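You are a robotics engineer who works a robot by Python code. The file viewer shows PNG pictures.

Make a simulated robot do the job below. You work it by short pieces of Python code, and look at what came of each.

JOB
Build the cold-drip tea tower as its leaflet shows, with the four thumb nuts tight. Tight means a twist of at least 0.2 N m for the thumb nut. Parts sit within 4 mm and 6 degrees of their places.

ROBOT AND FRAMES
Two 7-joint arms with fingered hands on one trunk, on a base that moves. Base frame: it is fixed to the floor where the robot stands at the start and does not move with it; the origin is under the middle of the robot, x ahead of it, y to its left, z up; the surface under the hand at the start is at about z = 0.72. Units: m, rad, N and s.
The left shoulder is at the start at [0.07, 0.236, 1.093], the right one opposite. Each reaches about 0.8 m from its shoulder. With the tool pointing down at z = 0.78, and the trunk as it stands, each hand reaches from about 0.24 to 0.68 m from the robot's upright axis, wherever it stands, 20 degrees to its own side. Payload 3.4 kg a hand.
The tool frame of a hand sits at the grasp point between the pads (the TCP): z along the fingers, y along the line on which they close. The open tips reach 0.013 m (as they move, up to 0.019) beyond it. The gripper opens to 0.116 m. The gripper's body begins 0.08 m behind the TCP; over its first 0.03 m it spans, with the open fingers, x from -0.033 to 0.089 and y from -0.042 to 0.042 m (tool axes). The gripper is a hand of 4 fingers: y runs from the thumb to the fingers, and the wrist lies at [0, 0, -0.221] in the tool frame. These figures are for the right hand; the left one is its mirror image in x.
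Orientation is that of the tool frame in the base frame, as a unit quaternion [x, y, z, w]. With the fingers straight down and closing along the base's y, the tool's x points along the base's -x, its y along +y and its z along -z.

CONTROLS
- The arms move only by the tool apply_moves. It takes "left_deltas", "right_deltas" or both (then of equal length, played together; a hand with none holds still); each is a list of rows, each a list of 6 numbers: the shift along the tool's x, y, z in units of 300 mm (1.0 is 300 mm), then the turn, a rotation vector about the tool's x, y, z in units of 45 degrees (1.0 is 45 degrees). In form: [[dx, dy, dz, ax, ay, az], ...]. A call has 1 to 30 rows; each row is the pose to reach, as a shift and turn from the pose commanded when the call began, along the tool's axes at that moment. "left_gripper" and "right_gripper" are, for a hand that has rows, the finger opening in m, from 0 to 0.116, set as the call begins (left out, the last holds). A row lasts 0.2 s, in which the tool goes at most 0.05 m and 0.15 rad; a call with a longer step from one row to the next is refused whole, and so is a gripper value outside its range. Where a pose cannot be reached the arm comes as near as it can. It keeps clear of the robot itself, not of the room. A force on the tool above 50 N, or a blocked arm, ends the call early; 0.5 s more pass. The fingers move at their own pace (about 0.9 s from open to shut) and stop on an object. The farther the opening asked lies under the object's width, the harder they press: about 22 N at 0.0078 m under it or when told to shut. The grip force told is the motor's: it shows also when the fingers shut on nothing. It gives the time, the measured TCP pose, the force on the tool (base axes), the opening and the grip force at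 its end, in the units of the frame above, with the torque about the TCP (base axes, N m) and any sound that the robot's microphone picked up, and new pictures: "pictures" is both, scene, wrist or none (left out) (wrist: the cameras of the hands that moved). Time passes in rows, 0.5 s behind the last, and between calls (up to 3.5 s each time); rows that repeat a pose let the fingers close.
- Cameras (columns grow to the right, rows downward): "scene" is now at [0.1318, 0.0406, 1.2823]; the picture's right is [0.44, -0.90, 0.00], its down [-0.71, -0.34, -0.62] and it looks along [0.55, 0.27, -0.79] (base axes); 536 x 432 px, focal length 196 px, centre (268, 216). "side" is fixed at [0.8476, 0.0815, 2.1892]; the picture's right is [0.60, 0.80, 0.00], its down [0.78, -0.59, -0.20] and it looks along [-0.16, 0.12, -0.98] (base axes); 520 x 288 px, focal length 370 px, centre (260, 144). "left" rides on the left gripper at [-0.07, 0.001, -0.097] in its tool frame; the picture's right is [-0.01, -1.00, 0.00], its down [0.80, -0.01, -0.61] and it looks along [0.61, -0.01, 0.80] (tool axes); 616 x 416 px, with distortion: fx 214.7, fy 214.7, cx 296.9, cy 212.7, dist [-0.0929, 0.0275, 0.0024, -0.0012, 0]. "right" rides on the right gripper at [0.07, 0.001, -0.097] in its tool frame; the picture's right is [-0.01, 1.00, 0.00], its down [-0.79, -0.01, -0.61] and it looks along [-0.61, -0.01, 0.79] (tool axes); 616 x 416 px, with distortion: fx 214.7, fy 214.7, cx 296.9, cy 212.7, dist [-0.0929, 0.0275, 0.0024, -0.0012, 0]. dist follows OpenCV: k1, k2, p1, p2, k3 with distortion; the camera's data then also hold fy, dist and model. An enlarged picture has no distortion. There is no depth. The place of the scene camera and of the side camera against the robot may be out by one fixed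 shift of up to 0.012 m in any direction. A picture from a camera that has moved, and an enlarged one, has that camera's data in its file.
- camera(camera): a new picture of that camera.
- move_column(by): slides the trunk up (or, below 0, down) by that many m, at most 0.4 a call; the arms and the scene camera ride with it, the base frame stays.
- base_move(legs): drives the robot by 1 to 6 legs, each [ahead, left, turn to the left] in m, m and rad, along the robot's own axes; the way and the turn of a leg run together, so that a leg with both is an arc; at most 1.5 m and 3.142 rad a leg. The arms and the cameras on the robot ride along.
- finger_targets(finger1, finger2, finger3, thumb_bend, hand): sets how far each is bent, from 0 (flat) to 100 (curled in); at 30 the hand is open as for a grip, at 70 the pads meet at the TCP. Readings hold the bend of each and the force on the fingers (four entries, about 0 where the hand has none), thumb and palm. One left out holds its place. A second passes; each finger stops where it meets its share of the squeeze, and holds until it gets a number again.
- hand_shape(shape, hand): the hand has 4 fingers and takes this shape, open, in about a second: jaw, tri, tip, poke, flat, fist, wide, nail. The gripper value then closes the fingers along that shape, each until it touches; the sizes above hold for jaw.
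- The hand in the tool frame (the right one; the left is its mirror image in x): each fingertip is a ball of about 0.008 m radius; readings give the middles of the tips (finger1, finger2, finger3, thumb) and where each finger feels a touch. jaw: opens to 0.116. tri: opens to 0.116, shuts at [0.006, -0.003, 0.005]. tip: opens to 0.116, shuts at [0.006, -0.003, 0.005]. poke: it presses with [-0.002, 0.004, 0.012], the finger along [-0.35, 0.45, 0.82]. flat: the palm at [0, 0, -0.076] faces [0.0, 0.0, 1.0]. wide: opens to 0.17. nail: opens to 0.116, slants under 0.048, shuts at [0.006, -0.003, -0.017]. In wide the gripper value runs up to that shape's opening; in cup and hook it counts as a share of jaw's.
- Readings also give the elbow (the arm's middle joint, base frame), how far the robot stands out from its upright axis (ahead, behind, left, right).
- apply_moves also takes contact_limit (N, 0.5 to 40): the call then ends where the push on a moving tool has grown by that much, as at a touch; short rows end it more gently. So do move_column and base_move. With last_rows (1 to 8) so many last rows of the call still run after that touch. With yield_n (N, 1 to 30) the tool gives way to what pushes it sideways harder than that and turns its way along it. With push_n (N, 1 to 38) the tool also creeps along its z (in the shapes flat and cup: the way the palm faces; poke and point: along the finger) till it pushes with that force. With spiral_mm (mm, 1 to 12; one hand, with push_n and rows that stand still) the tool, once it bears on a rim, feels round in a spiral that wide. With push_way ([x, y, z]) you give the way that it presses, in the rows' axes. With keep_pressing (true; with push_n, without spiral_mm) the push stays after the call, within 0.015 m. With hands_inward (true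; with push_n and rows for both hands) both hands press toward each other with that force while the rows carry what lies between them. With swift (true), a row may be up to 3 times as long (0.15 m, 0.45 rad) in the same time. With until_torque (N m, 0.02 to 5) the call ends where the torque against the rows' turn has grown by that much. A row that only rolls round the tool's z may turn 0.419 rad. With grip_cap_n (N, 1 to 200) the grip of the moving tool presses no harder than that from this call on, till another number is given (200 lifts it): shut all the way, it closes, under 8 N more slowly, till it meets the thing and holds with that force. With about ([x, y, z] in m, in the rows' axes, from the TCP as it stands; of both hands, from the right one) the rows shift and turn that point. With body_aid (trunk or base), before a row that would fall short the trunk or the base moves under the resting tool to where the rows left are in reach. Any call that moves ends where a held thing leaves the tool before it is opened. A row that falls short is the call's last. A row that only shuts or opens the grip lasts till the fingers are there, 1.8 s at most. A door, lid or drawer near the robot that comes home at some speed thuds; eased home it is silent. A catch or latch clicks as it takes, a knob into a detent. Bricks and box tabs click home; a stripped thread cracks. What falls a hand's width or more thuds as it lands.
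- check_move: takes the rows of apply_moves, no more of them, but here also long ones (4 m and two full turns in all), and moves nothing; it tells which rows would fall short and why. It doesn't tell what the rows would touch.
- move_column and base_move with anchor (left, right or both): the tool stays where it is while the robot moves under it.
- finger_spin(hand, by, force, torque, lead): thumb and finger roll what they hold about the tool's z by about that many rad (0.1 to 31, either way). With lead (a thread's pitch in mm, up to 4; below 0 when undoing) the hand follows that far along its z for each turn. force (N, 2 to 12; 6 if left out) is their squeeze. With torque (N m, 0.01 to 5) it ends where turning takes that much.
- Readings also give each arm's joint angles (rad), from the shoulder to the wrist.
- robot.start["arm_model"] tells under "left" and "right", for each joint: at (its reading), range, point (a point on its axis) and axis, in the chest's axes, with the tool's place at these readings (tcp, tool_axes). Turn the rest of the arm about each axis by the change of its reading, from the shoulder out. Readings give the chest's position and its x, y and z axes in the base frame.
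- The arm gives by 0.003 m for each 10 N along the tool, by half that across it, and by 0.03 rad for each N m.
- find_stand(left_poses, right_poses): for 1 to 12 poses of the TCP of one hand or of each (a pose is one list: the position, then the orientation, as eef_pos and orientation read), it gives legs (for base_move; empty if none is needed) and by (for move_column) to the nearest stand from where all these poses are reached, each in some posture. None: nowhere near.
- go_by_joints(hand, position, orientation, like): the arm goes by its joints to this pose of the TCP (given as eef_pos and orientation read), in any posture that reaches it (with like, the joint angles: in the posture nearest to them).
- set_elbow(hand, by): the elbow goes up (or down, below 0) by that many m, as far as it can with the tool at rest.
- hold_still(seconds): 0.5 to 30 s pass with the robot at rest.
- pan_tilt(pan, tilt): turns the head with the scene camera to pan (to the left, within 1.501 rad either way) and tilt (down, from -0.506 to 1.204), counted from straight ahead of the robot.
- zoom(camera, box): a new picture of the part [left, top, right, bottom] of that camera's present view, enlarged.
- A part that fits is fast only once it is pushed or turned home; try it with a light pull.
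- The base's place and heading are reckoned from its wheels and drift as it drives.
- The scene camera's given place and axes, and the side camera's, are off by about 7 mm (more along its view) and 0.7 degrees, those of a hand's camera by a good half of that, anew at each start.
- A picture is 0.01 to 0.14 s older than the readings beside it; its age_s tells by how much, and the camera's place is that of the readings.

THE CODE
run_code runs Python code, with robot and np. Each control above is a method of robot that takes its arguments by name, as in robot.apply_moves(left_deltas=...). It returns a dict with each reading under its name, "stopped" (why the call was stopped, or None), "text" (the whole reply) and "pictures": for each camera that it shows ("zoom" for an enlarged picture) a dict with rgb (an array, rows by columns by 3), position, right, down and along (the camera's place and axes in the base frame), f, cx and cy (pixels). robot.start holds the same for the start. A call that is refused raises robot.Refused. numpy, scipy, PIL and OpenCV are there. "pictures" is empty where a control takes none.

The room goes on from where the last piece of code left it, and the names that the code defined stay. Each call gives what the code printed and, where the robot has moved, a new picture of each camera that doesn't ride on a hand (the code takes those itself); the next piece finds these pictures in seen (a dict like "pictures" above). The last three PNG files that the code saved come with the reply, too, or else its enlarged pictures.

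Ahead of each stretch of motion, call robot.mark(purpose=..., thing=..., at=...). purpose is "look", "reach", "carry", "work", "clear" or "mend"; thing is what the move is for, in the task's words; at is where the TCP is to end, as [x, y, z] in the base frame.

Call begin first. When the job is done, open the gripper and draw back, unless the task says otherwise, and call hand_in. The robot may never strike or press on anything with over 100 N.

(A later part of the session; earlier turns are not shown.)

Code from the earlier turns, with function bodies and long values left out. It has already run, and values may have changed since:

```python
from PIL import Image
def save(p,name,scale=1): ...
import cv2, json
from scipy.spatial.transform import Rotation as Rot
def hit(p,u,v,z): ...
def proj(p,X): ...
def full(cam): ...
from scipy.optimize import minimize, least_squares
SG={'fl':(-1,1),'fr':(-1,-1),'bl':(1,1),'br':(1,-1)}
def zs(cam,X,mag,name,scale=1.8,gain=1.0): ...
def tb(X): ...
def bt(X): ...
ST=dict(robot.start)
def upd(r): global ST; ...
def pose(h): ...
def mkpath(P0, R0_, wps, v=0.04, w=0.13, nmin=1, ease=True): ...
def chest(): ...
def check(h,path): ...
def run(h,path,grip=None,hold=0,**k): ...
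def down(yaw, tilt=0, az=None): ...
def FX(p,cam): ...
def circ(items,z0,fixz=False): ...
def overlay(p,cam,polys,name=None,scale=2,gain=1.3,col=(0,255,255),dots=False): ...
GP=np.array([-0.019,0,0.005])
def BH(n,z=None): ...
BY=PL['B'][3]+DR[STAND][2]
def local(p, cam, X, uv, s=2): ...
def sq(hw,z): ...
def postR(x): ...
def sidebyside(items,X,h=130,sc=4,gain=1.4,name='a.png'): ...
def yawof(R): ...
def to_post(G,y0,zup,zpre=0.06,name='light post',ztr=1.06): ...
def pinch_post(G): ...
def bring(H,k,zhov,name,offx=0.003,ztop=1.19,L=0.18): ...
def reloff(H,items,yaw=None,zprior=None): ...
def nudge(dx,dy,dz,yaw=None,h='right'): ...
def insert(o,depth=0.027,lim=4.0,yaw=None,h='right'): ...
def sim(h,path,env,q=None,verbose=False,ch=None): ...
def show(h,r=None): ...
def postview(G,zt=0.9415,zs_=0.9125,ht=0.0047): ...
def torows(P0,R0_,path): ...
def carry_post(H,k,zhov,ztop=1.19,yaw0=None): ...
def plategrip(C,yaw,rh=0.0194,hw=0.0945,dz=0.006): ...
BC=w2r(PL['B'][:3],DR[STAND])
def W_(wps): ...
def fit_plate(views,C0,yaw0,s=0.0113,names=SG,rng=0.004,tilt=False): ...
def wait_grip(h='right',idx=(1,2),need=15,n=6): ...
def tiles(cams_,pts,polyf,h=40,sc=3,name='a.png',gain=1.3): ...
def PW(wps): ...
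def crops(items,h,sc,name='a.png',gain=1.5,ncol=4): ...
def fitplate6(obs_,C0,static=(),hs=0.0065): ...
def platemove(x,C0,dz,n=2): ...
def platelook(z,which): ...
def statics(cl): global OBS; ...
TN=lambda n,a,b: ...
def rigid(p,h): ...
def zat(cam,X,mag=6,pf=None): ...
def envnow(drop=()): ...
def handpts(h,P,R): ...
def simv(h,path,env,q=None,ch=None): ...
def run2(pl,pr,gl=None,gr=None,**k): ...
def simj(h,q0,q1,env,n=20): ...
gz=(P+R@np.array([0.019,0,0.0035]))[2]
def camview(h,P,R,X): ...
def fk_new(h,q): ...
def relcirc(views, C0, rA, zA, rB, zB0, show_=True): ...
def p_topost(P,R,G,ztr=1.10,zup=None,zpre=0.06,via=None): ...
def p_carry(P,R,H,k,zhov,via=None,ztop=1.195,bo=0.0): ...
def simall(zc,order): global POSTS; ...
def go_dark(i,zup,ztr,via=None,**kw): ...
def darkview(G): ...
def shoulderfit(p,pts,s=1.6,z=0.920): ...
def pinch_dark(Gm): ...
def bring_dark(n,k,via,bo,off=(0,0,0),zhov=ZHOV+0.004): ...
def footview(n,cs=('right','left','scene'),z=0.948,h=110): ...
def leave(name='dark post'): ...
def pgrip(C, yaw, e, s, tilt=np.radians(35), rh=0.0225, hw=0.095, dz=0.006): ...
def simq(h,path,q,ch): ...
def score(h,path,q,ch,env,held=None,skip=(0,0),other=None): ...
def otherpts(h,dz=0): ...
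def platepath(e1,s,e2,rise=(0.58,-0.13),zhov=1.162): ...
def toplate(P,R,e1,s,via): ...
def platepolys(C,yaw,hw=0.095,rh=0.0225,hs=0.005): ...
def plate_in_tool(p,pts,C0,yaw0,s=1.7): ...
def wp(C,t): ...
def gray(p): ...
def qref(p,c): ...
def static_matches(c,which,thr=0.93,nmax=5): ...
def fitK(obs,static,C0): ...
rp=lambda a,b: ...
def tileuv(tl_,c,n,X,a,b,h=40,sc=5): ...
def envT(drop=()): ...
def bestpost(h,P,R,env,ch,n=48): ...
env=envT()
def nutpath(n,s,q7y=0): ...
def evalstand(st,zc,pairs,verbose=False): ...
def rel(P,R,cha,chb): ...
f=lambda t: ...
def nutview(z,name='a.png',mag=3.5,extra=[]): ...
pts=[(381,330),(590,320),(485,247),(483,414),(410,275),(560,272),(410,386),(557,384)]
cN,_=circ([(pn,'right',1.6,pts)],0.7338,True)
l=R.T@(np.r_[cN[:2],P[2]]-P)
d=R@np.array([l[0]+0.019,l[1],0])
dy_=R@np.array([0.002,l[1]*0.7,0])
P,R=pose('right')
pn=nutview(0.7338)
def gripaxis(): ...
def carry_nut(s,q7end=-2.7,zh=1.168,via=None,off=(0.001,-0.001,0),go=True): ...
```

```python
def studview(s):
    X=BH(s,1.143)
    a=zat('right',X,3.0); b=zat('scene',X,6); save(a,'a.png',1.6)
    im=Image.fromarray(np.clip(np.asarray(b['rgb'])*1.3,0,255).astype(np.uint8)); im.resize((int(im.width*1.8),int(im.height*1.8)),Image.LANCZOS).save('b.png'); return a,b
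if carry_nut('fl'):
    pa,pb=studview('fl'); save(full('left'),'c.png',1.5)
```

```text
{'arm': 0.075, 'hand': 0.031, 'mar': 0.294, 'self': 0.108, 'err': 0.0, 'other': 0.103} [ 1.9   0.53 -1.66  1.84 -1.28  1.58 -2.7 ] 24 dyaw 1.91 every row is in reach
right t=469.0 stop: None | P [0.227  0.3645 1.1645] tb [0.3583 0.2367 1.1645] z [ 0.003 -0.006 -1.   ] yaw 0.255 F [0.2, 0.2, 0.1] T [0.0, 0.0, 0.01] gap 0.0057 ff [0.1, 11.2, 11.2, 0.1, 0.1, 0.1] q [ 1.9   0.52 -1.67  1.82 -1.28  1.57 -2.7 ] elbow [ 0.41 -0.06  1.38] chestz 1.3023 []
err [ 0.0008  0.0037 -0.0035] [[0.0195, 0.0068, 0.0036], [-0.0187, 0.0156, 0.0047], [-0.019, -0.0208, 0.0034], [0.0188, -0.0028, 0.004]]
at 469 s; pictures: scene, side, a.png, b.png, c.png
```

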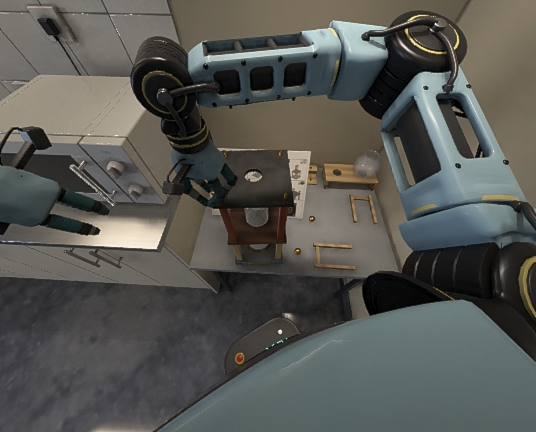

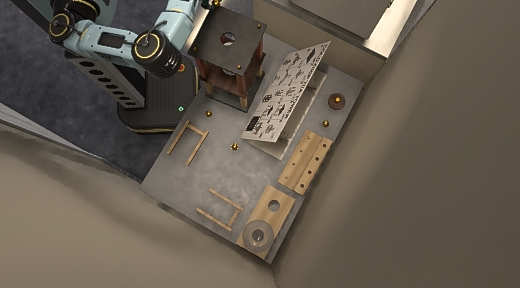

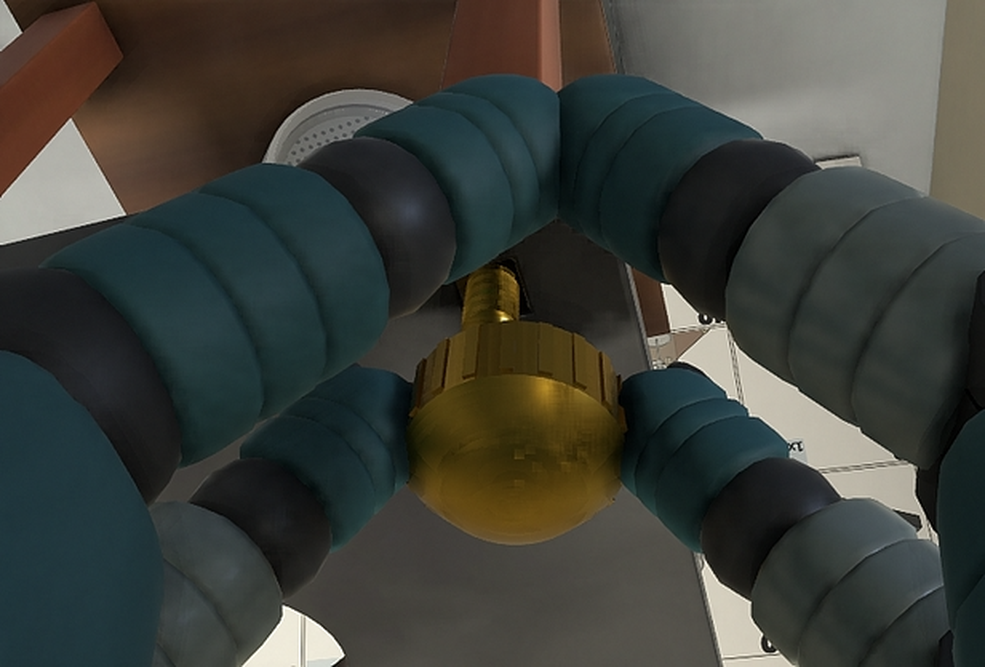

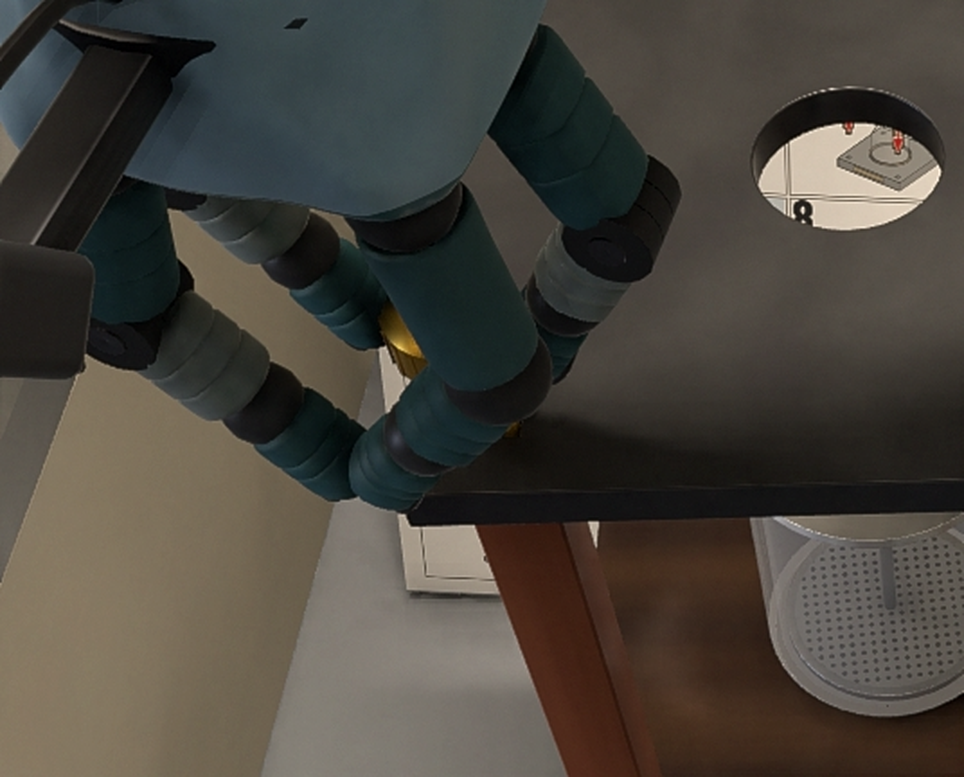

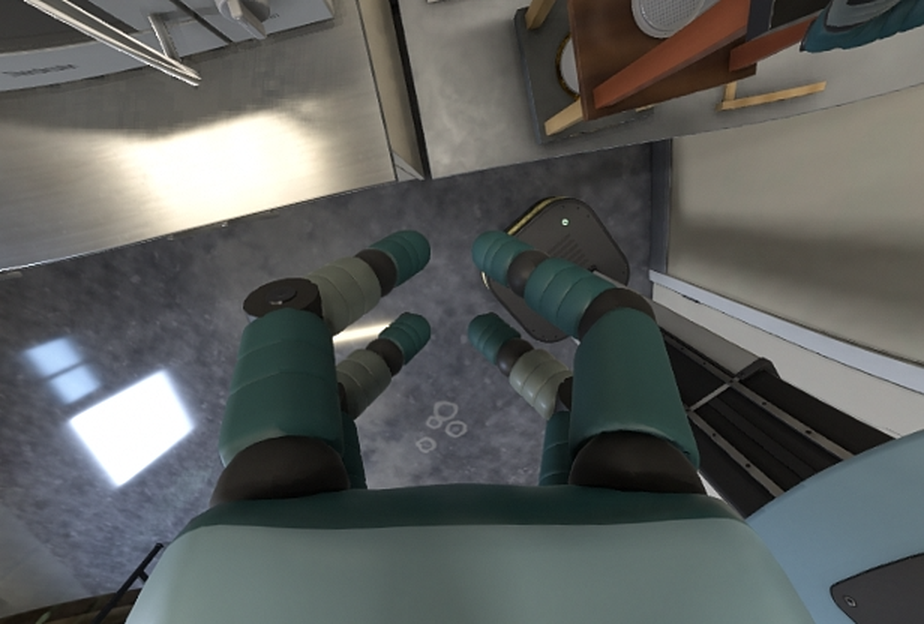

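```python
CK=np.mean([BH(n) for n in SG],0); CK[2]=1.1295
pw=zat('right',BH('fl',1.13),1.0); overlay(pw,'right',platepolys(CK,BY,hw=0.0945),'a.png',1.8,1.5)
pz=zs('side',BH('fl',1.143),6,'b.png',2.0,1.4)
pc6=zat('right',BH('fl',1.143),6); save(pc6,'c.png',1.6)
```

```text
at 469 s; pictures: a.png, b.png, c.png
```

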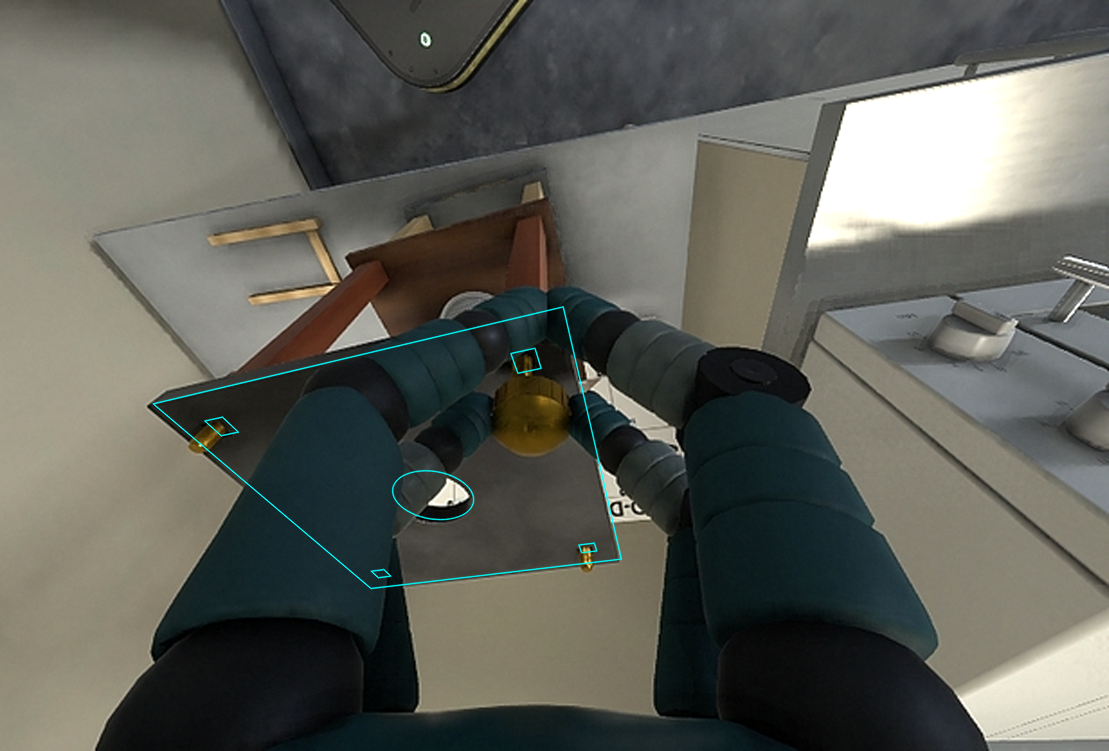

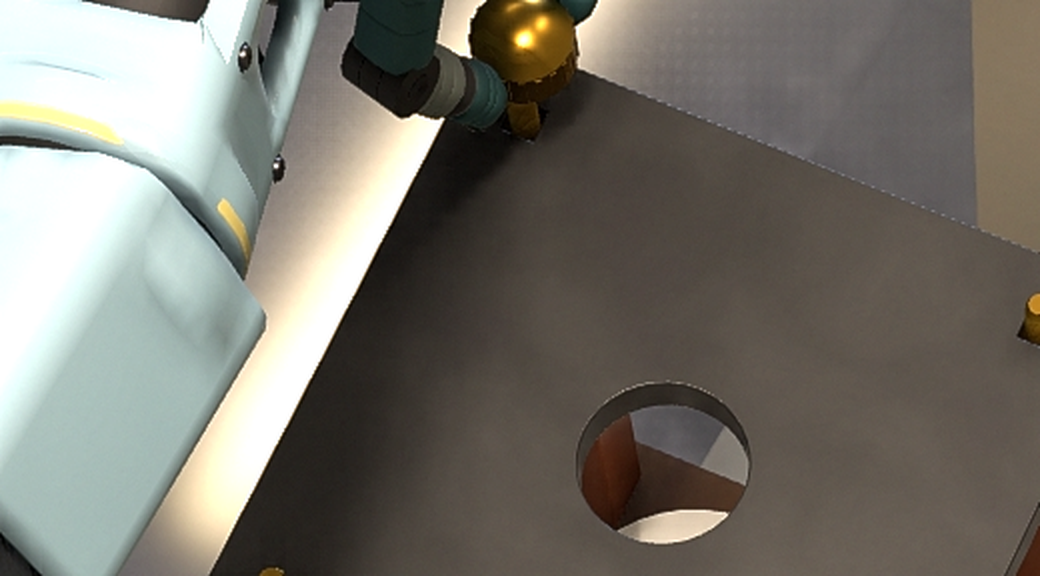

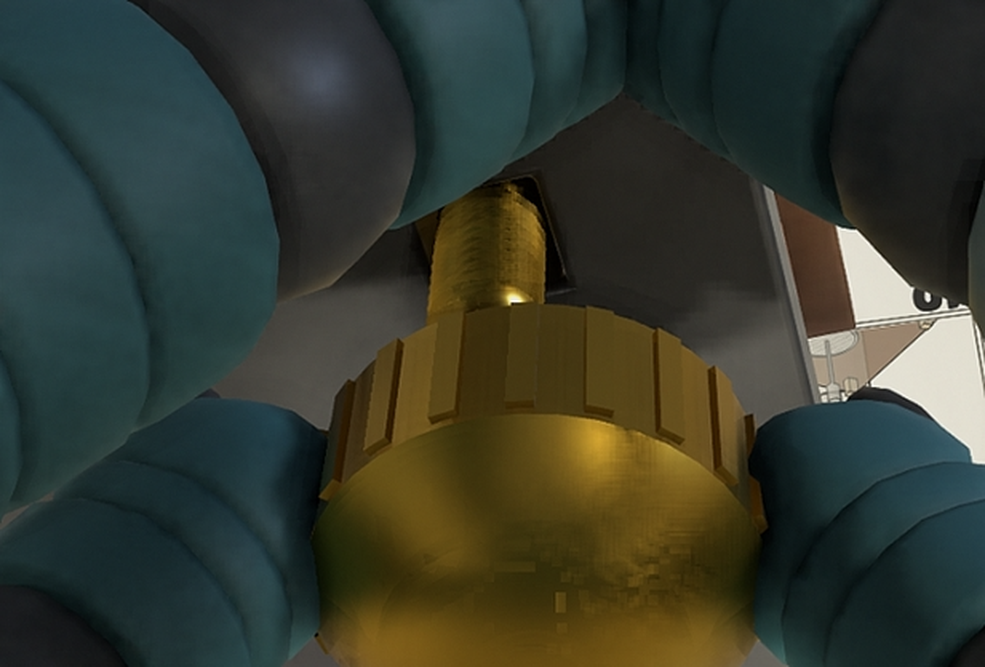

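```python
HS=0.0052; ZP=1.1295
def LP(n,l,z): return BH(n,z)+Rz(BY)@np.r_[l,0]
def fitplateR(obs,lines=()):
    # obs: (p,scale,uv,X nominal); plate may shift/rotate; returns function mapping nominal -> present
    def mp(y,X): return CK+y[:3]+Rot.from_rotvec(y[3:6]).as_matrix()@(X-CK)
    def f(y):
        r=[]
        for p,s,uv,X,sg in obs: r+=list((proj(FX(p,'right'),mp(y,X))*s-np.array(uv))/sg)
        for p,s,uv,X0,X1,sg in lines:
            q=FX(p,'right'); a,b=proj(q,mp(y,X0))*s,proj(q,mp(y,X1))*s; d=(b-a)/np.linalg.norm(b-a); r.append(((uv[0]-a[0])*d[1]-(uv[1]-a[1])*d[0])/sg)
        return r+list(y[:3]/0.004)+list(y[3:6]/0.006)
    r=least_squares(f,np.zeros(6),x_scale=0.001); print('plate',r.x.round(4),'res',r.fun[:-6].round(1)); return lambda X:mp(r.x,X)
def fitnut(items,r0=0.0135):
    P,R=pose('right'); z0=P[2]+0.0005
    def f(y): return [(np.linalg.norm(hit(FX(p,'right'),a/s,b/s,y[2])[:2]-y[:2])-r0)/0.0002 for p,s,L in items for a,b in L]+[(y[2]-z0)/0.0007]
    r=least_squares(f,np.r_[(P+R@GP)[:2],z0],x_scale=0.001); print('nut in tool',(R.T@(r.x-P)).round(4),r.fun.round(1)); return r.x
mp=fitplateR([(pw,1.8,(147,405),LP('fr',(-0.0195,-0.0195),ZP),1.5),(pw,1.8,(621,560),LP('bl',(0.0195,0.0195),ZP),1.5),(pw,1.8,(197,446),BH('fr',1.142),2),(pw,1.8,(587,567),BH('bl',1.142),1.5),
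   (pc6,1.6,(538,173),LP('fl',(-HS,HS),ZP),4),(pc6,1.6,(577,290),LP('fl',(HS,HS),ZP),4)],[(pc6,1.6,(487,290),BH('fl',1.13),BH('fl',1.142),2),(pc6,1.6,(790,300),LP('fl',(-0.0195,0.0195),ZP),LP('fl',(0.03,0.0195),ZP),4)])
Nn=fitnut([(pa,1.6,[(518,375),(410,445),(624,448),(440,400),(597,400)]),(pc6,1.6,[(540,415),(314,545),(762,555),(400,448),(680,450)])])
Sx=mp(BH('fl',1.142)); P,R=pose('right'); print('stud',Sx,'nut-stud',(Nn-Sx).round(4),'tool',(R.T@(Nn-Sx)).round(4))
qz=FX(pz,'side'); Hs=hit(qz,524/2,124/2,ZP); print('side',hit(qz,523/2,40/2,ZP+Nn[2]-mp(BH('fl',ZP))[2])-Hs)
```

```text
plate [ 0.0008 -0.0015  0.001   0.0005  0.0101 -0.0022] res [ 0.5  0.6 -1.5  0.4  0.1  1.3  0.1  1.4  0.9 -0.9  0.4 -0.5  0.1  1. ]
nut in tool [-0.0201 -0.0021  0.0005] [ 0.3 -1.8 -1.9 -1.5  0.6  0.2  1.  -0.6  0.3  0.6 -1.4]
stud [0.2452 0.3628 1.144 ] nut-stud [0.0017 0.0047 0.02  ] tool [-0.0029  0.004  -0.0201]
side [-0.0013  0.0052  0.0325]
at 469 s; pictures: none, as the robot has not moved
```

```python
nudge(-0.0003,-0.0044,-0.006,yaw=0)
def views(s):
    global pw,pz,pc6
    pw=zat('right',BH(s,1.13),1.0); pz=zat('side',BH(s,1.143),6); pc6=zat('right',BH(s,1.146),5)
    overlay(pw,'right',[],'a.png',1.8,1.5); overlay(pc6,'right',[],'c.png',1.6,1.3)
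    global gz; gz=crops([(pz,'side',BH(s,1.145))],60,6,name='b.png',gain=1.5,ncol=1)
views('fl')
```

```text
moved [-0.0009 -0.0046 -0.0038] rot [0. 0. 0.] F [0.5, -0.6, 0.0]
at 470 s; pictures: scene, side, a.png, c.png, b.png
```

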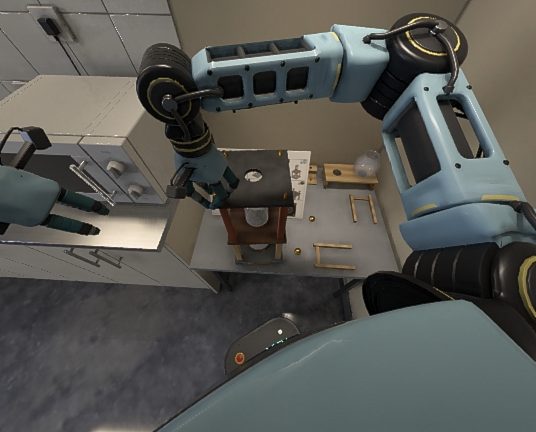

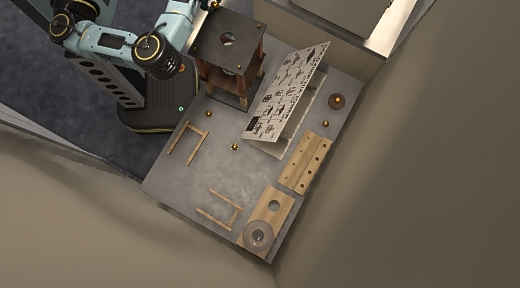

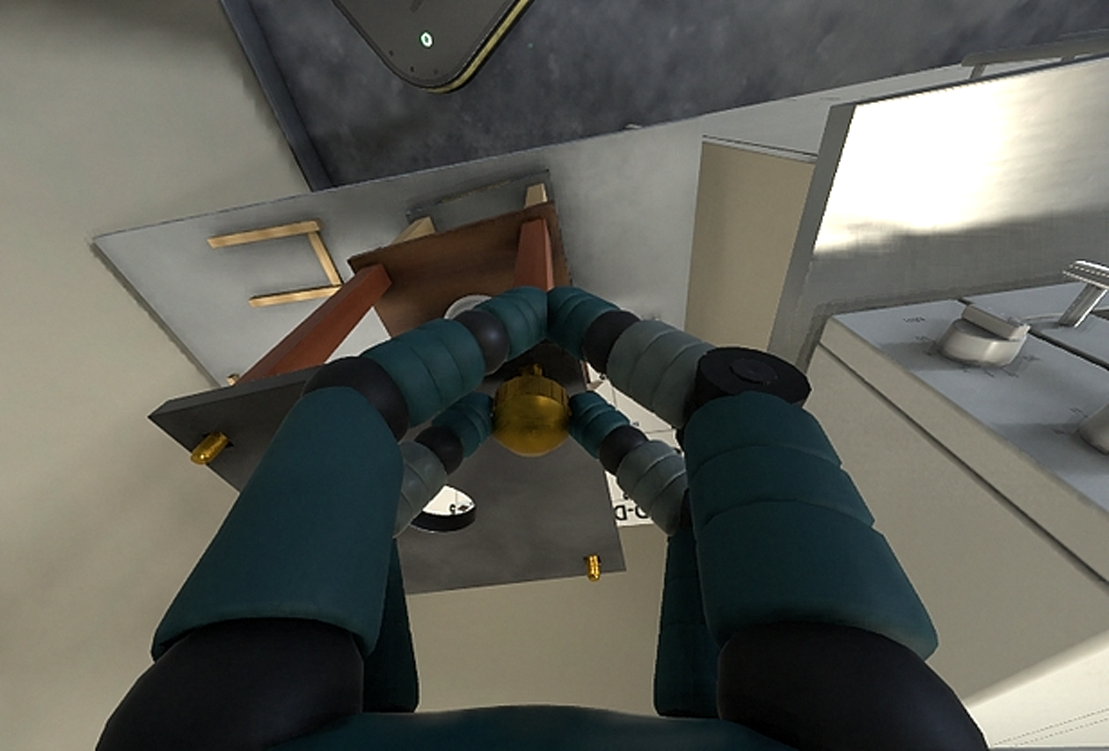

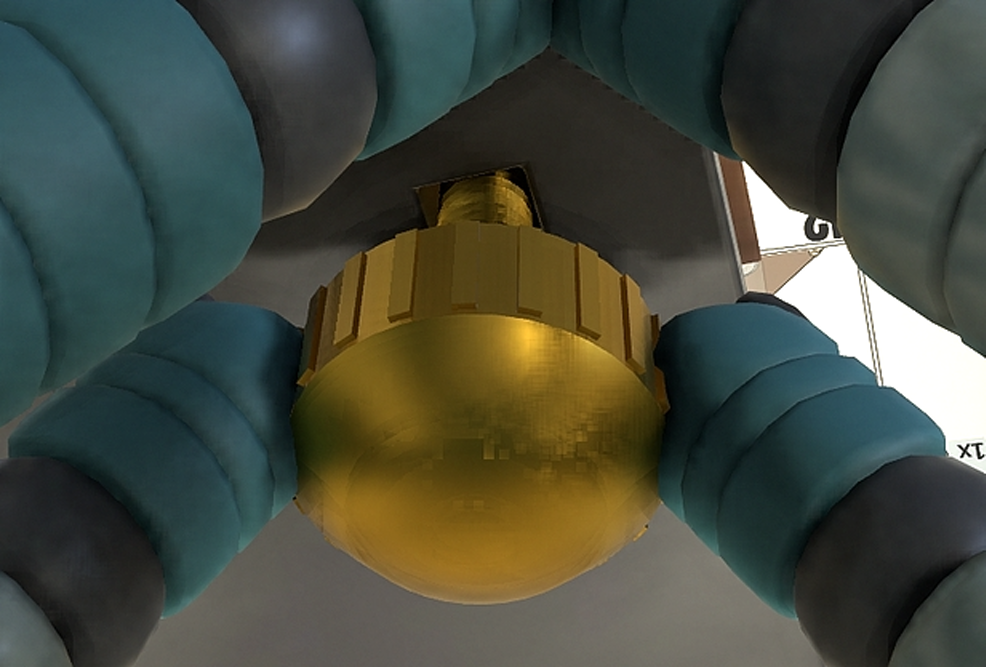

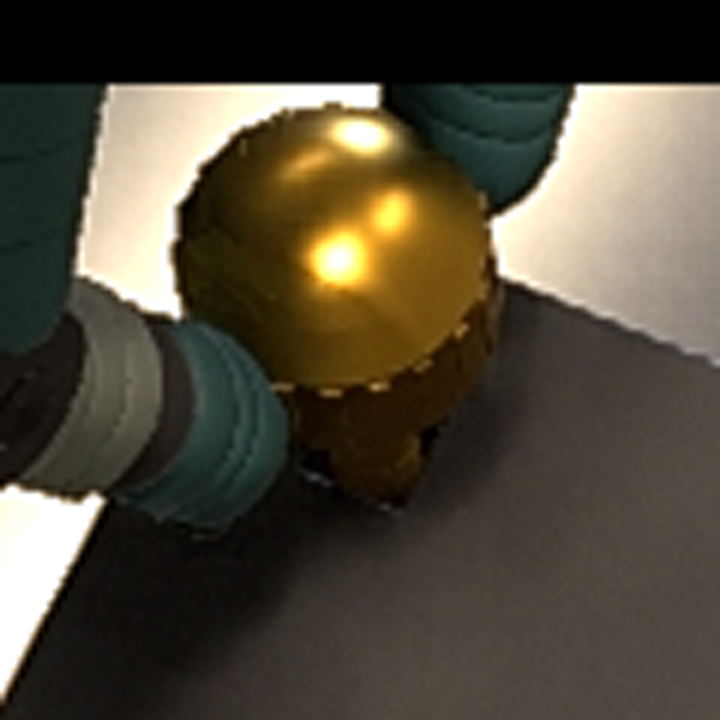

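```python
def jointfit(s,pts,lines,nuts,soff=None):
    # pts:(p,cam,uv,Xnom,sg_px) lines:(p,cam,uv,X0,X1,sg) nuts:(p,cam,uv,r,dz,sg_m); right camera defines the frame
    P,R=pose('right'); z0=P[2]+0.0005; oc=['side','scene','left']
    def mp(y,X): return CK+y[:3]+Rot.from_rotvec(y[3:6]).as_matrix()@(X-CK)
    def cam(y,p,c):
        q=dict(FX(p,c))
        if c!='right': i=oc.index(c); q['position']=np.array(q['position'])+y[9+3*i:12+3*i]
        return q
    def f(y):
        r=[]
        for p,c,uv,X,sg in pts: r+=list((proj(cam(y,p,c),mp(y,X))-np.array(uv))/sg)
        for p,c,uv,X0,X1,sg in lines:
            q=cam(y,p,c); a,b=proj(q,mp(y,X0)),proj(q,mp(y,X1)); d=(b-a)/np.linalg.norm(b-a); r.append(((uv[0]-a[0])*d[1]-(uv[1]-a[1])*d[0])/sg)
        for p,c,uv,r0,dz,sg in nuts: r.append((np.linalg.norm(hit(cam(y,p,c),*uv,y[8]+dz)[:2]-y[6:8])-r0)/sg)
        return r+list(y[:3]/0.004)+list(y[3:6]/0.006)+[(y[8]-z0)/0.001]+list(y[9:]/0.004)
    r=least_squares(f,np.r_[np.zeros(6),(P+R@GP)[:2],z0,np.zeros(9)],x_scale=0.001); y=r.x
    Sx=mp(y,BH(s,1.142)); o=y[6:9]-Sx
    print('plate',y[:6].round(4),'nut in tool',(R.T@(y[6:9]-P)).round(4),'cams',y[9:15].round(4)); print('res',r.fun[:-16].round(1)); print('nut-stud',o.round(4),'tool',(R.T@o).round(4)); return o
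U_=lambda p,s,uv:(p,'right',np.array(uv)/s)
o=jointfit('fl',[(*U_(pw,1.8,(148,416)),LP('fr',(-0.0195,-0.0195),ZP),0.8),(*U_(pw,1.8,(625,570)),LP('bl',(0.0195,0.0195),ZP),0.8),(*U_(pw,1.8,(199,457)),BH('fr',1.142),1.2),(*U_(pw,1.8,(594,577)),BH('bl',1.142),1),
  (*U_(pc6,1.6,(414,187)),LP('fl',(-HS,-HS),ZP),2.5),(*U_(pc6,1.6,(527,163)),LP('fl',(-HS,HS),ZP),2.5),(*gz(402,510),LP('fl',(HS,-HS),ZP),0.6)],
  [(*U_(pc6,1.6,(485,215)),BH('fl',1.13),BH('fl',1.142),1.2),(*gz(376,470),BH('fl',1.13),BH('fl',1.142),0.6)],
  [(*U_(pc6,1.6,uv),0.0135,0,0.0002) for uv in [(480,315),(292,430),(665,440),(360,342),(600,345)]]+[(*gz(*uv),0.0139,-0.0004,0.0003) for uv in [(330,103),(245,135),(178,225),(285,387),(330,392),(380,386),(425,363),(462,328),(494,265)]])
```

```text
plate [ 0.0011 -0.0022  0.002  -0.0029  0.0023 -0.0065] nut in tool [-0.0192 -0.0022 -0.0004] cams [ 0.0022 -0.0019  0.0005  0.      0.      0.    ]
res [ 0.8  0.1 -0.5 -0.3  0.3  1.2 -0.5  1.  -1.4 -0.3  0.6 -0.6 -0.3 -0.6  0.2  1.  -0.4 -0.6 -1.4  0.4  0.6  0.1 -1.5 -0.7 -0.2 -0.5 -0.1 -0.8 -1.
  0.3]
nut-stud [-0.0003 -0.      0.017 ] tool [ 0.0002 -0.     -0.017 ]
at 470 s; pictures: none, as the robot has not moved
```

```python
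P,R=pose('right'); P_before=P.copy()
r=run('right',[(P+[0.0003,0,-z],R) for z in np.arange(0.002,0.0161,0.002)],contact_limit=2.5); show('right'); print('moved',pose('right')[0]-P); print(ST['text'][:300])
views('fl')
```

```text
right t=471.7 stop: stopped in row 8 (right hand): the force on the tool changed by as much as was asked; the commanded pose now lies on the row's line, as far along as the tool got | P [0.2258 0.3595 1.1509] tb [0.3551 0.2326 1.1509] z [ 0.005 -0.005 -1.   ] yaw 0.255 F [0.5, 1.1, 1.4] T [0.0, -0.03, 0.01] gap 0.0057 ff [0.1, 12.4, 12.5, 0.1, 0.0, 0.1] q [ 1.88  0.53 -1.69  1.86 -1.31  1.55 -2.68] elbow [ 0.41 -0.06  1.37] chestz 1.3023 []
moved [-0.0003 -0.0004 -0.0098]
clock: 471.7
left_eef_pos: [0.0646, 0.4998, 1.2053]
left_orientation: [-0.115, 0.984, 0.014, 0.136]
left_wrist_force: [-0.6, -0.2, 0.2]
left_ft_torque: [0.0, 0.0, -0.01]
left_finger_gap: 0.0142
left_grip_force: 0.1
left_shape: jaw
left_bend: [65.0, 65.0, 65.0, 65.0]
left_finger forces: [0.0, 0.1, 0.
at 472 s; pictures: scene, side, a.png, c.png, b.png
```

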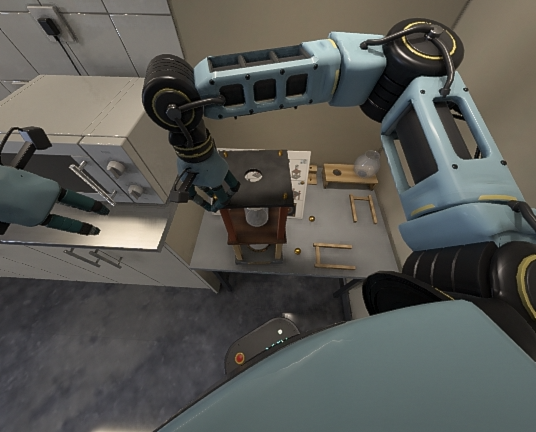

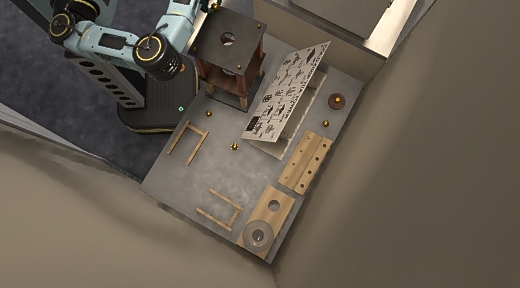

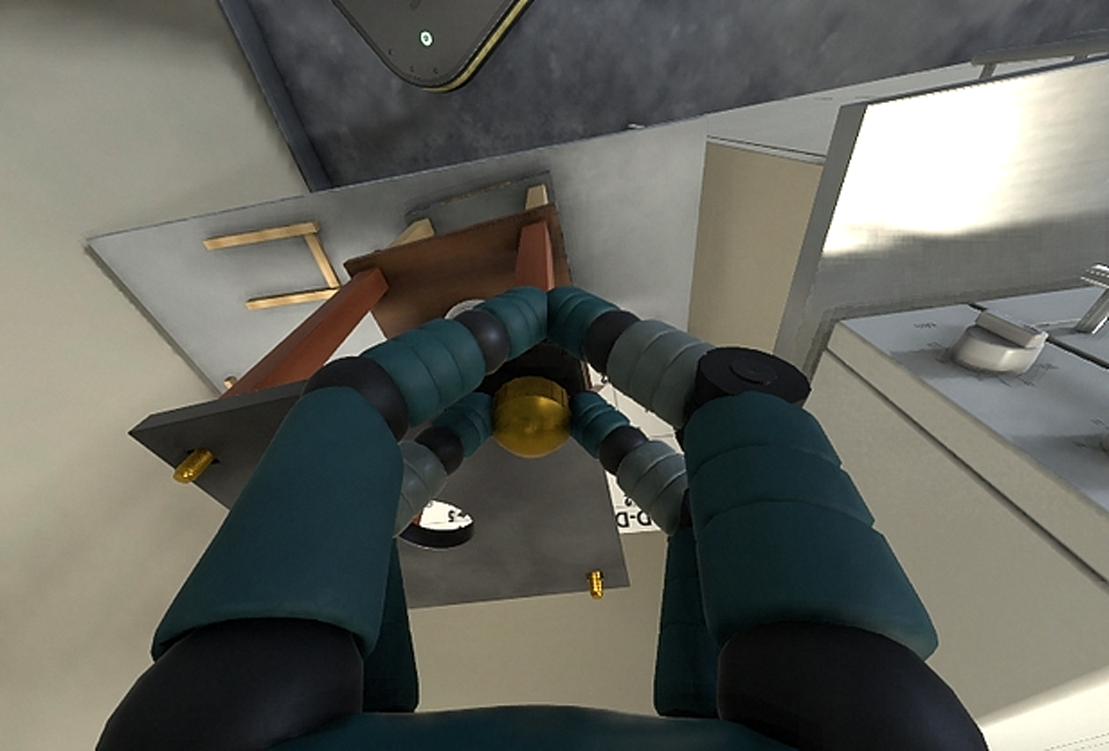

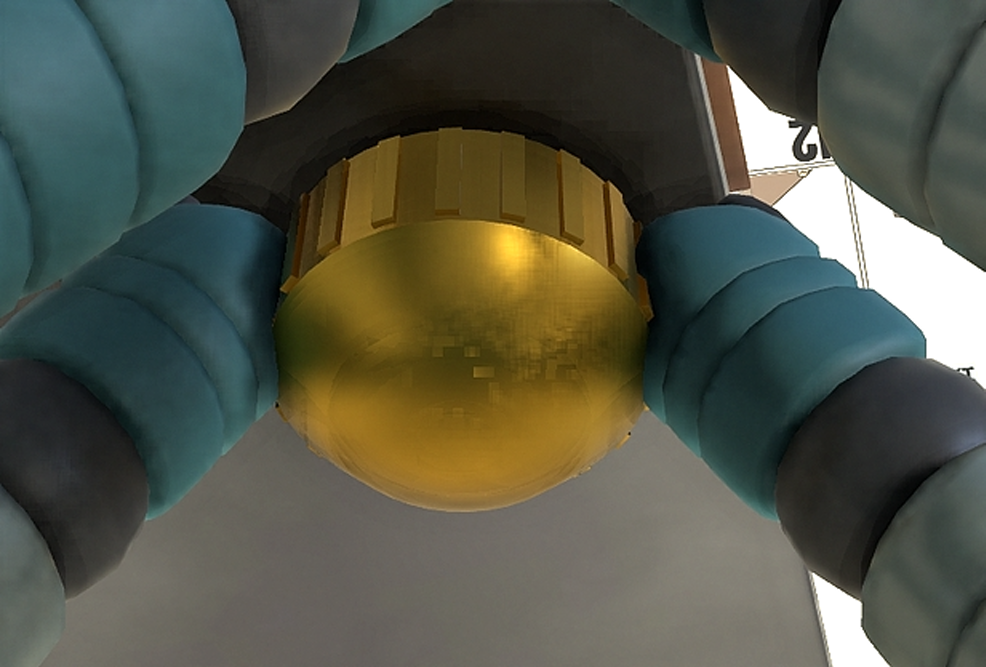

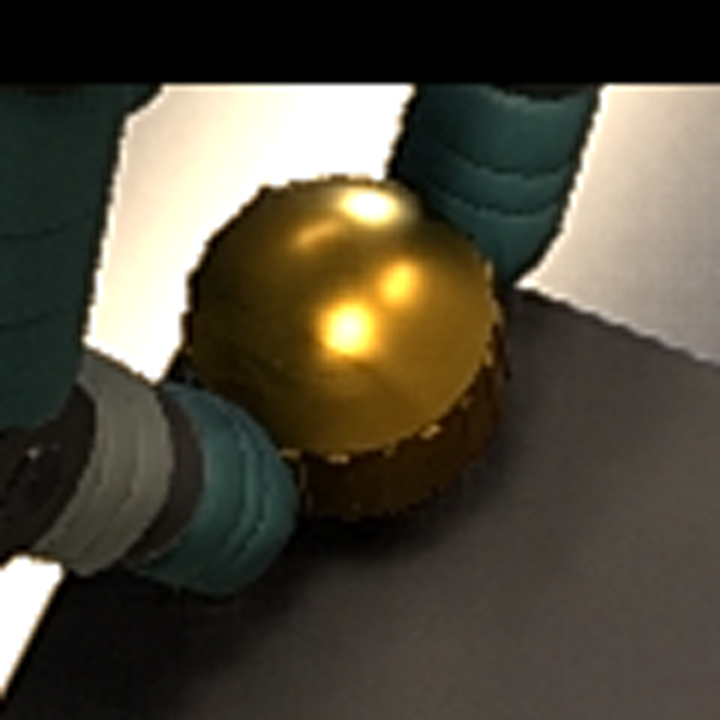

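```python
def turn(ang,step,ga,dz=0.0,pre=0,grip=None,hold=0,ease=True,**kw):
    n=int(np.ceil(abs(ang)/step)); sp=np.ones(n+1 if ease else n)
    if ease: sp[0]=sp[-1]=0.5
    t=np.cumsum(sp)/sp.sum()
    rows=[[0.0]*6]*pre+[[0,0,float(dz*k/0.3),0,0,float(ang*k/(np.pi/4))] for k in t]; rows+=[rows[-1]]*hold
    a=dict(right_deltas=rows,about=[float(x_) for x_ in ga],**kw)
    if grip is not None: a['right_gripper']=float(grip)
    P,R=pose('right'); q7=ST['right_joint angles'][6]; r=upd(robot.apply_moves(**a)); P2,R2=pose('right')
    print('t %.1f q7 %.2f->%.2f axis moved'%(ST['clock'],q7,ST['right_joint angles'][6]),(P2+R2@ga-P-R@ga).round(4),'z %.4f'%P2[2],'F',ST.get('right_mean force',ST['right_wrist_force']),'T',ST['right_ft_torque'],'ff',ST['right_finger forces'][1:3],'y',[t_[1] for t_ in ST['right_fingertips'][1:3]],ST['stopped'],[l for l in ST['text'].split('\n') if 'sound' in l or 'heard' in l])
    return r
GA=np.array([-0.0195,-0.0023,0.0])
robot.mark(purpose='work',thing='thumb nut',at=[float(x_) for x_ in BH('fl',1.143)])
try: r=turn(2.8,0.19,GA,push_n=3,until_torque=0.15)
except robot.Refused as e: print('refused',e)
views('fl')
```

```text
refused row 2 steps farther than a row can; nothing moved
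at 472 s; pictures: scene, side, a.png, c.png, b.png
```

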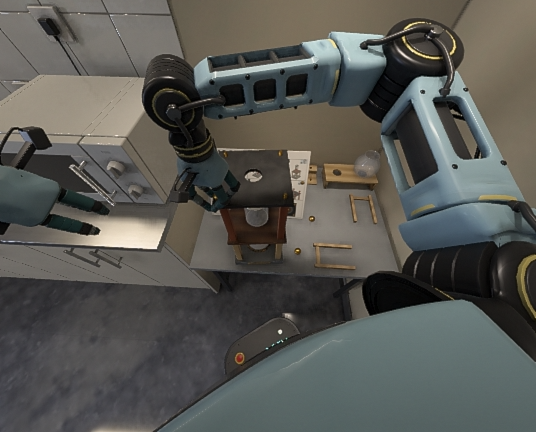

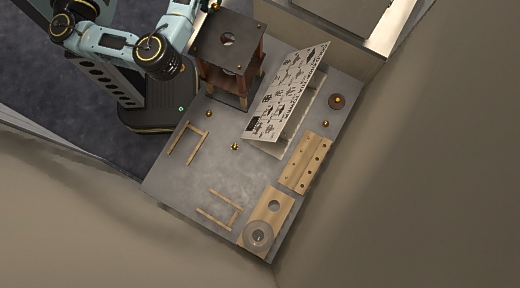

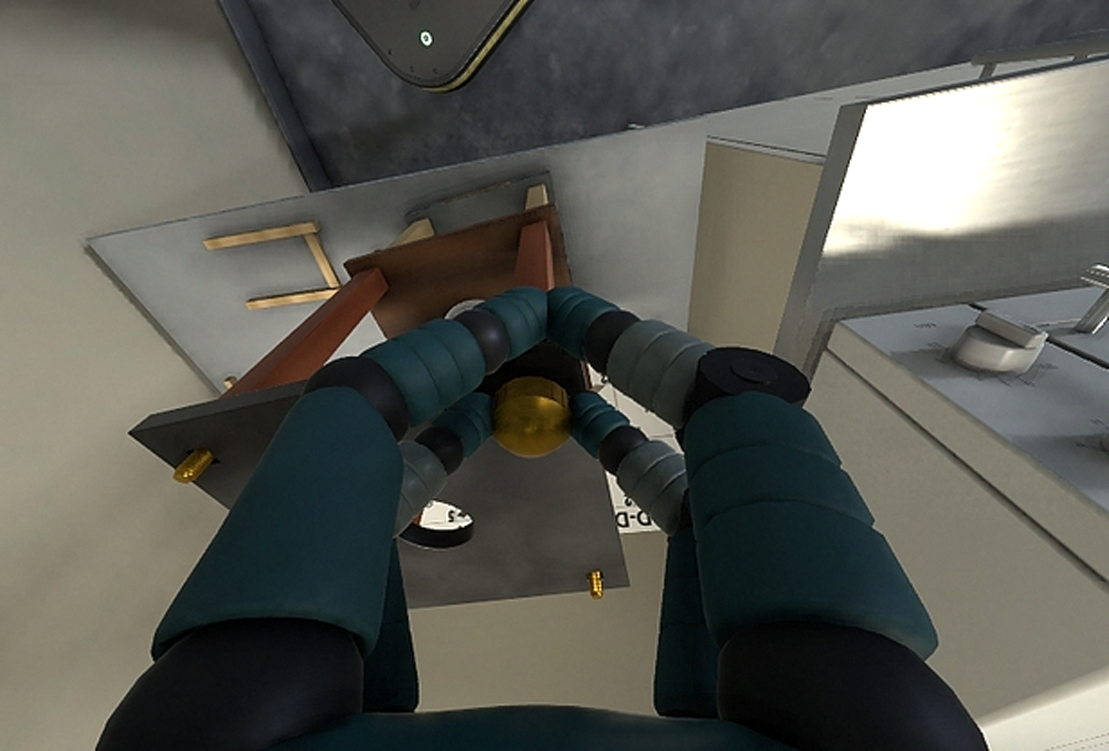

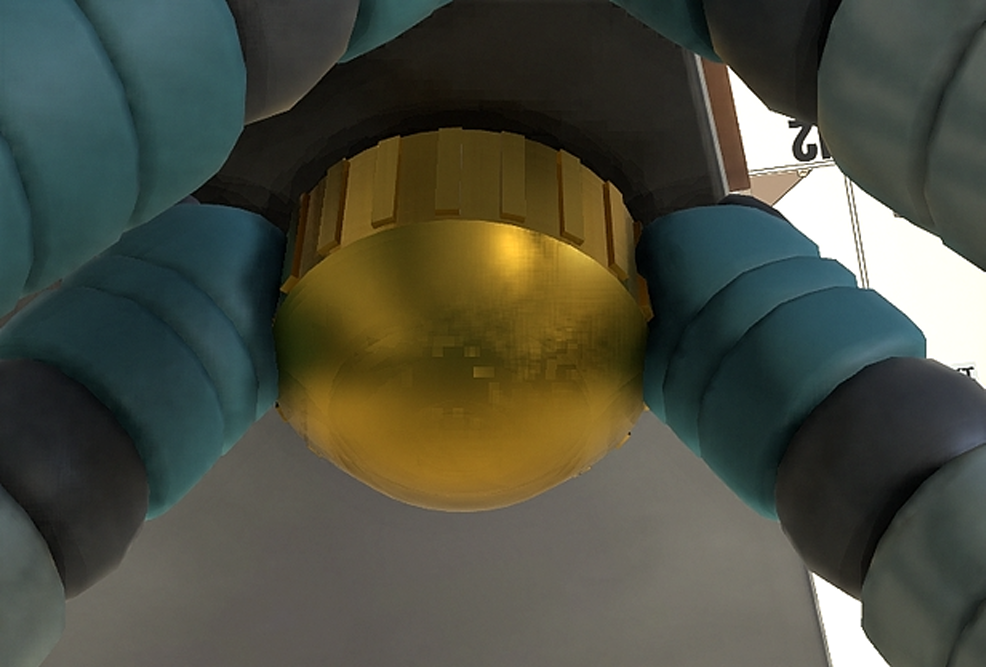

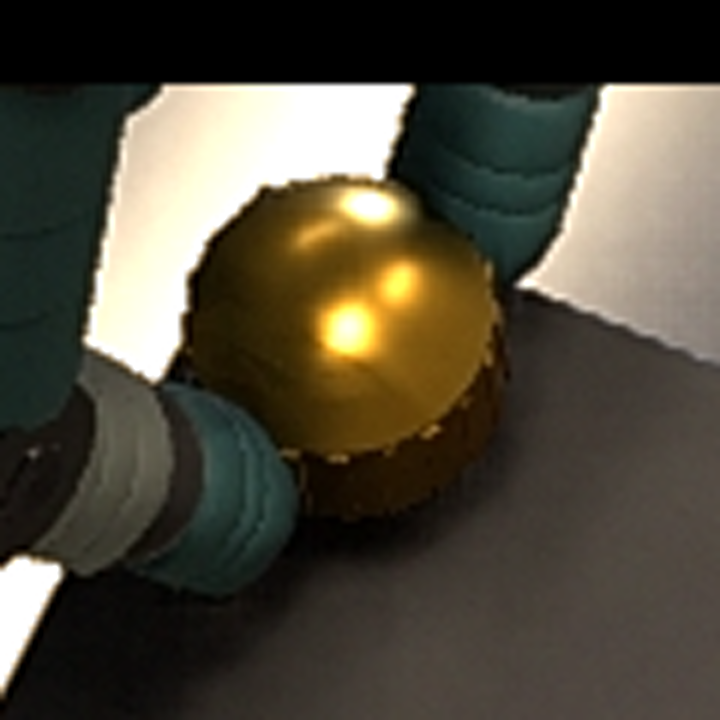

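```python
PFS=FX(full('side'),'side')
TREF={}
def tshot(k): 
    X={'top':np.r_[BC[:2],1.1295]+Rz(BY)@[0.05,0,0],'base':BH('br',0.748)}[k]; return zat('side',X,6,PFS)
for k in ('top','base'): TREF[k]=tshot(k)
def towershift(keys=('top',)):
    out={}
    for k in keys:
        p1=tshot(k); g0,g1=gray(TREF[k]),gray(p1); q=FX(p1,'side')
        L={'top':{'bl':LP('bl',(0.0195,0.0195),ZP),'br':LP('br',(0.0195,-0.0195),ZP),'ctr':CK+Rz(BY)@[-0.02,0,0]},'base':{'base':LP('br',(0.0195,-0.0195),0.748)}}[k]
        for n,X in L.items():
            a,b=np.round(proj(q,X)).astype(int); hh=14; ss=12
            if min(a,b)<hh+ss or a>g0.shape[1]-hh-ss-1 or b>g0.shape[0]-hh-ss-1: continue
            m=cv2.matchTemplate(g1[b-hh-ss:b+hh+ss+1,a-hh-ss:a+hh+ss+1],g0[b-hh:b+hh+1,a-hh:a+hh+1],cv2.TM_CCOEFF_NORMED); j,i_=np.unravel_index(m.argmax(),m.shape)
            if m.max()<0.85 or min(i_,j)<1 or max(i_,j)>2*ss-1: continue
            sx=0.5*(m[j,i_-1]-m[j,i_+1])/(m[j,i_-1]-2*m[j,i_]+m[j,i_+1]); sy=0.5*(m[j-1,i_]-m[j+1,i_])/(m[j-1,i_]-2*m[j,i_]+m[j+1,i_])
            out[n]=(1000*(hit(q,a+i_-ss+sx,b+j-ss+sy,X[2])-hit(q,a,b,X[2]))[:2]).round(1).tolist()
    return out
print(towershift(('top','base')))
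r=turn(2.8,0.148,GA,push_n=3,until_torque=0.15); print(towershift(('top','base')))
def nv(name='a.png',mag=4):
    P,R=pose('right'); p=zat('right',P+R@(GP+[0.004,0,0]),mag); overlay(p,'right',[],name,1.4,1.3); return p
pn=nv()
```

```text
{'ctr': [0.0, -0.0], 'base': [0.0, -0.0]}
t 476.3 q7 -2.68->-0.03 axis moved [-0.0019 -0.0014 -0.0015] z 1.1496 F [0.2, 0.3, 2.8] T [-0.01, 0.06, 0.07] ff [12.6, 12.9] y [0.0156, -0.0201] None []
{'ctr': [0.2, -0.7], 'base': [0.0, 0.0]}
at 476 s; pictures: scene, side, a.png
```

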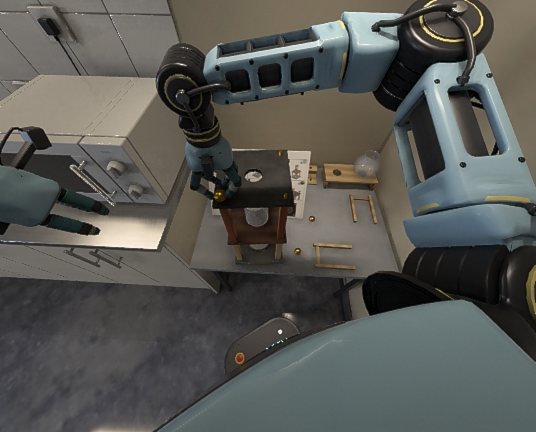

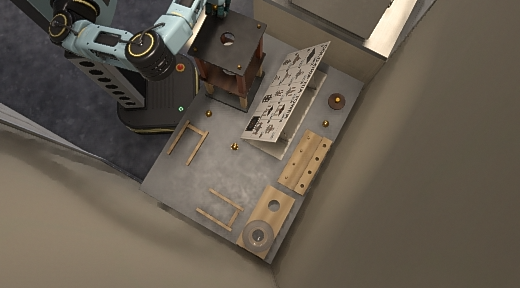

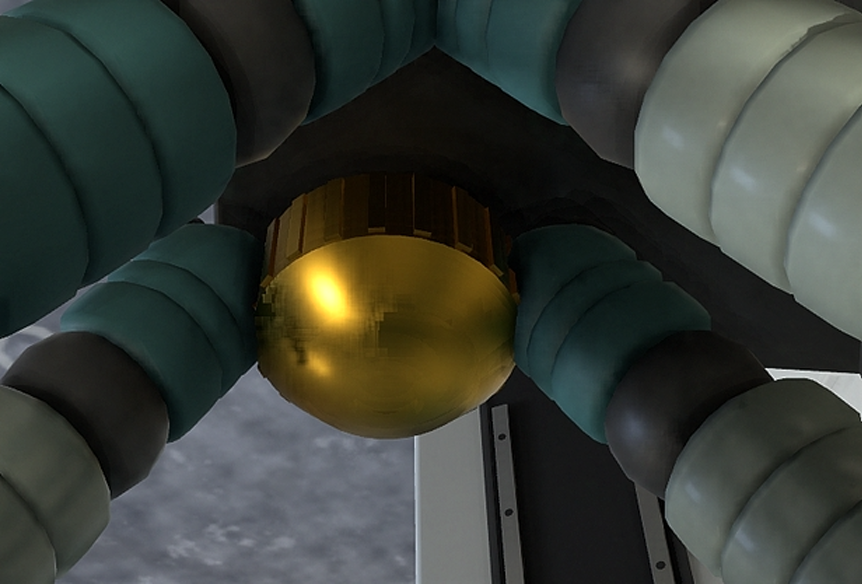

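```python
r=turn(2.85,0.148,GA,push_n=3,until_torque=0.15,hold=0); print(towershift(('top','base')))
pn=nv(); pb=zs('scene',BH('fl',1.143),6,'b.png',1.8,1.4)
```

```text
t 481.0 q7 -0.03->2.87 axis moved [ 0.0009  0.001  -0.0012] z 1.1482 F [-1.2, 0.4, 2.2] T [-0.01, -0.04, 0.04] ff [12.6, 12.8] y [0.0156, -0.0201] None []
{'ctr': [-0.5, 0.3], 'base': [0.0, -0.0]}
at 481 s; pictures: scene, side, a.png, b.png
```

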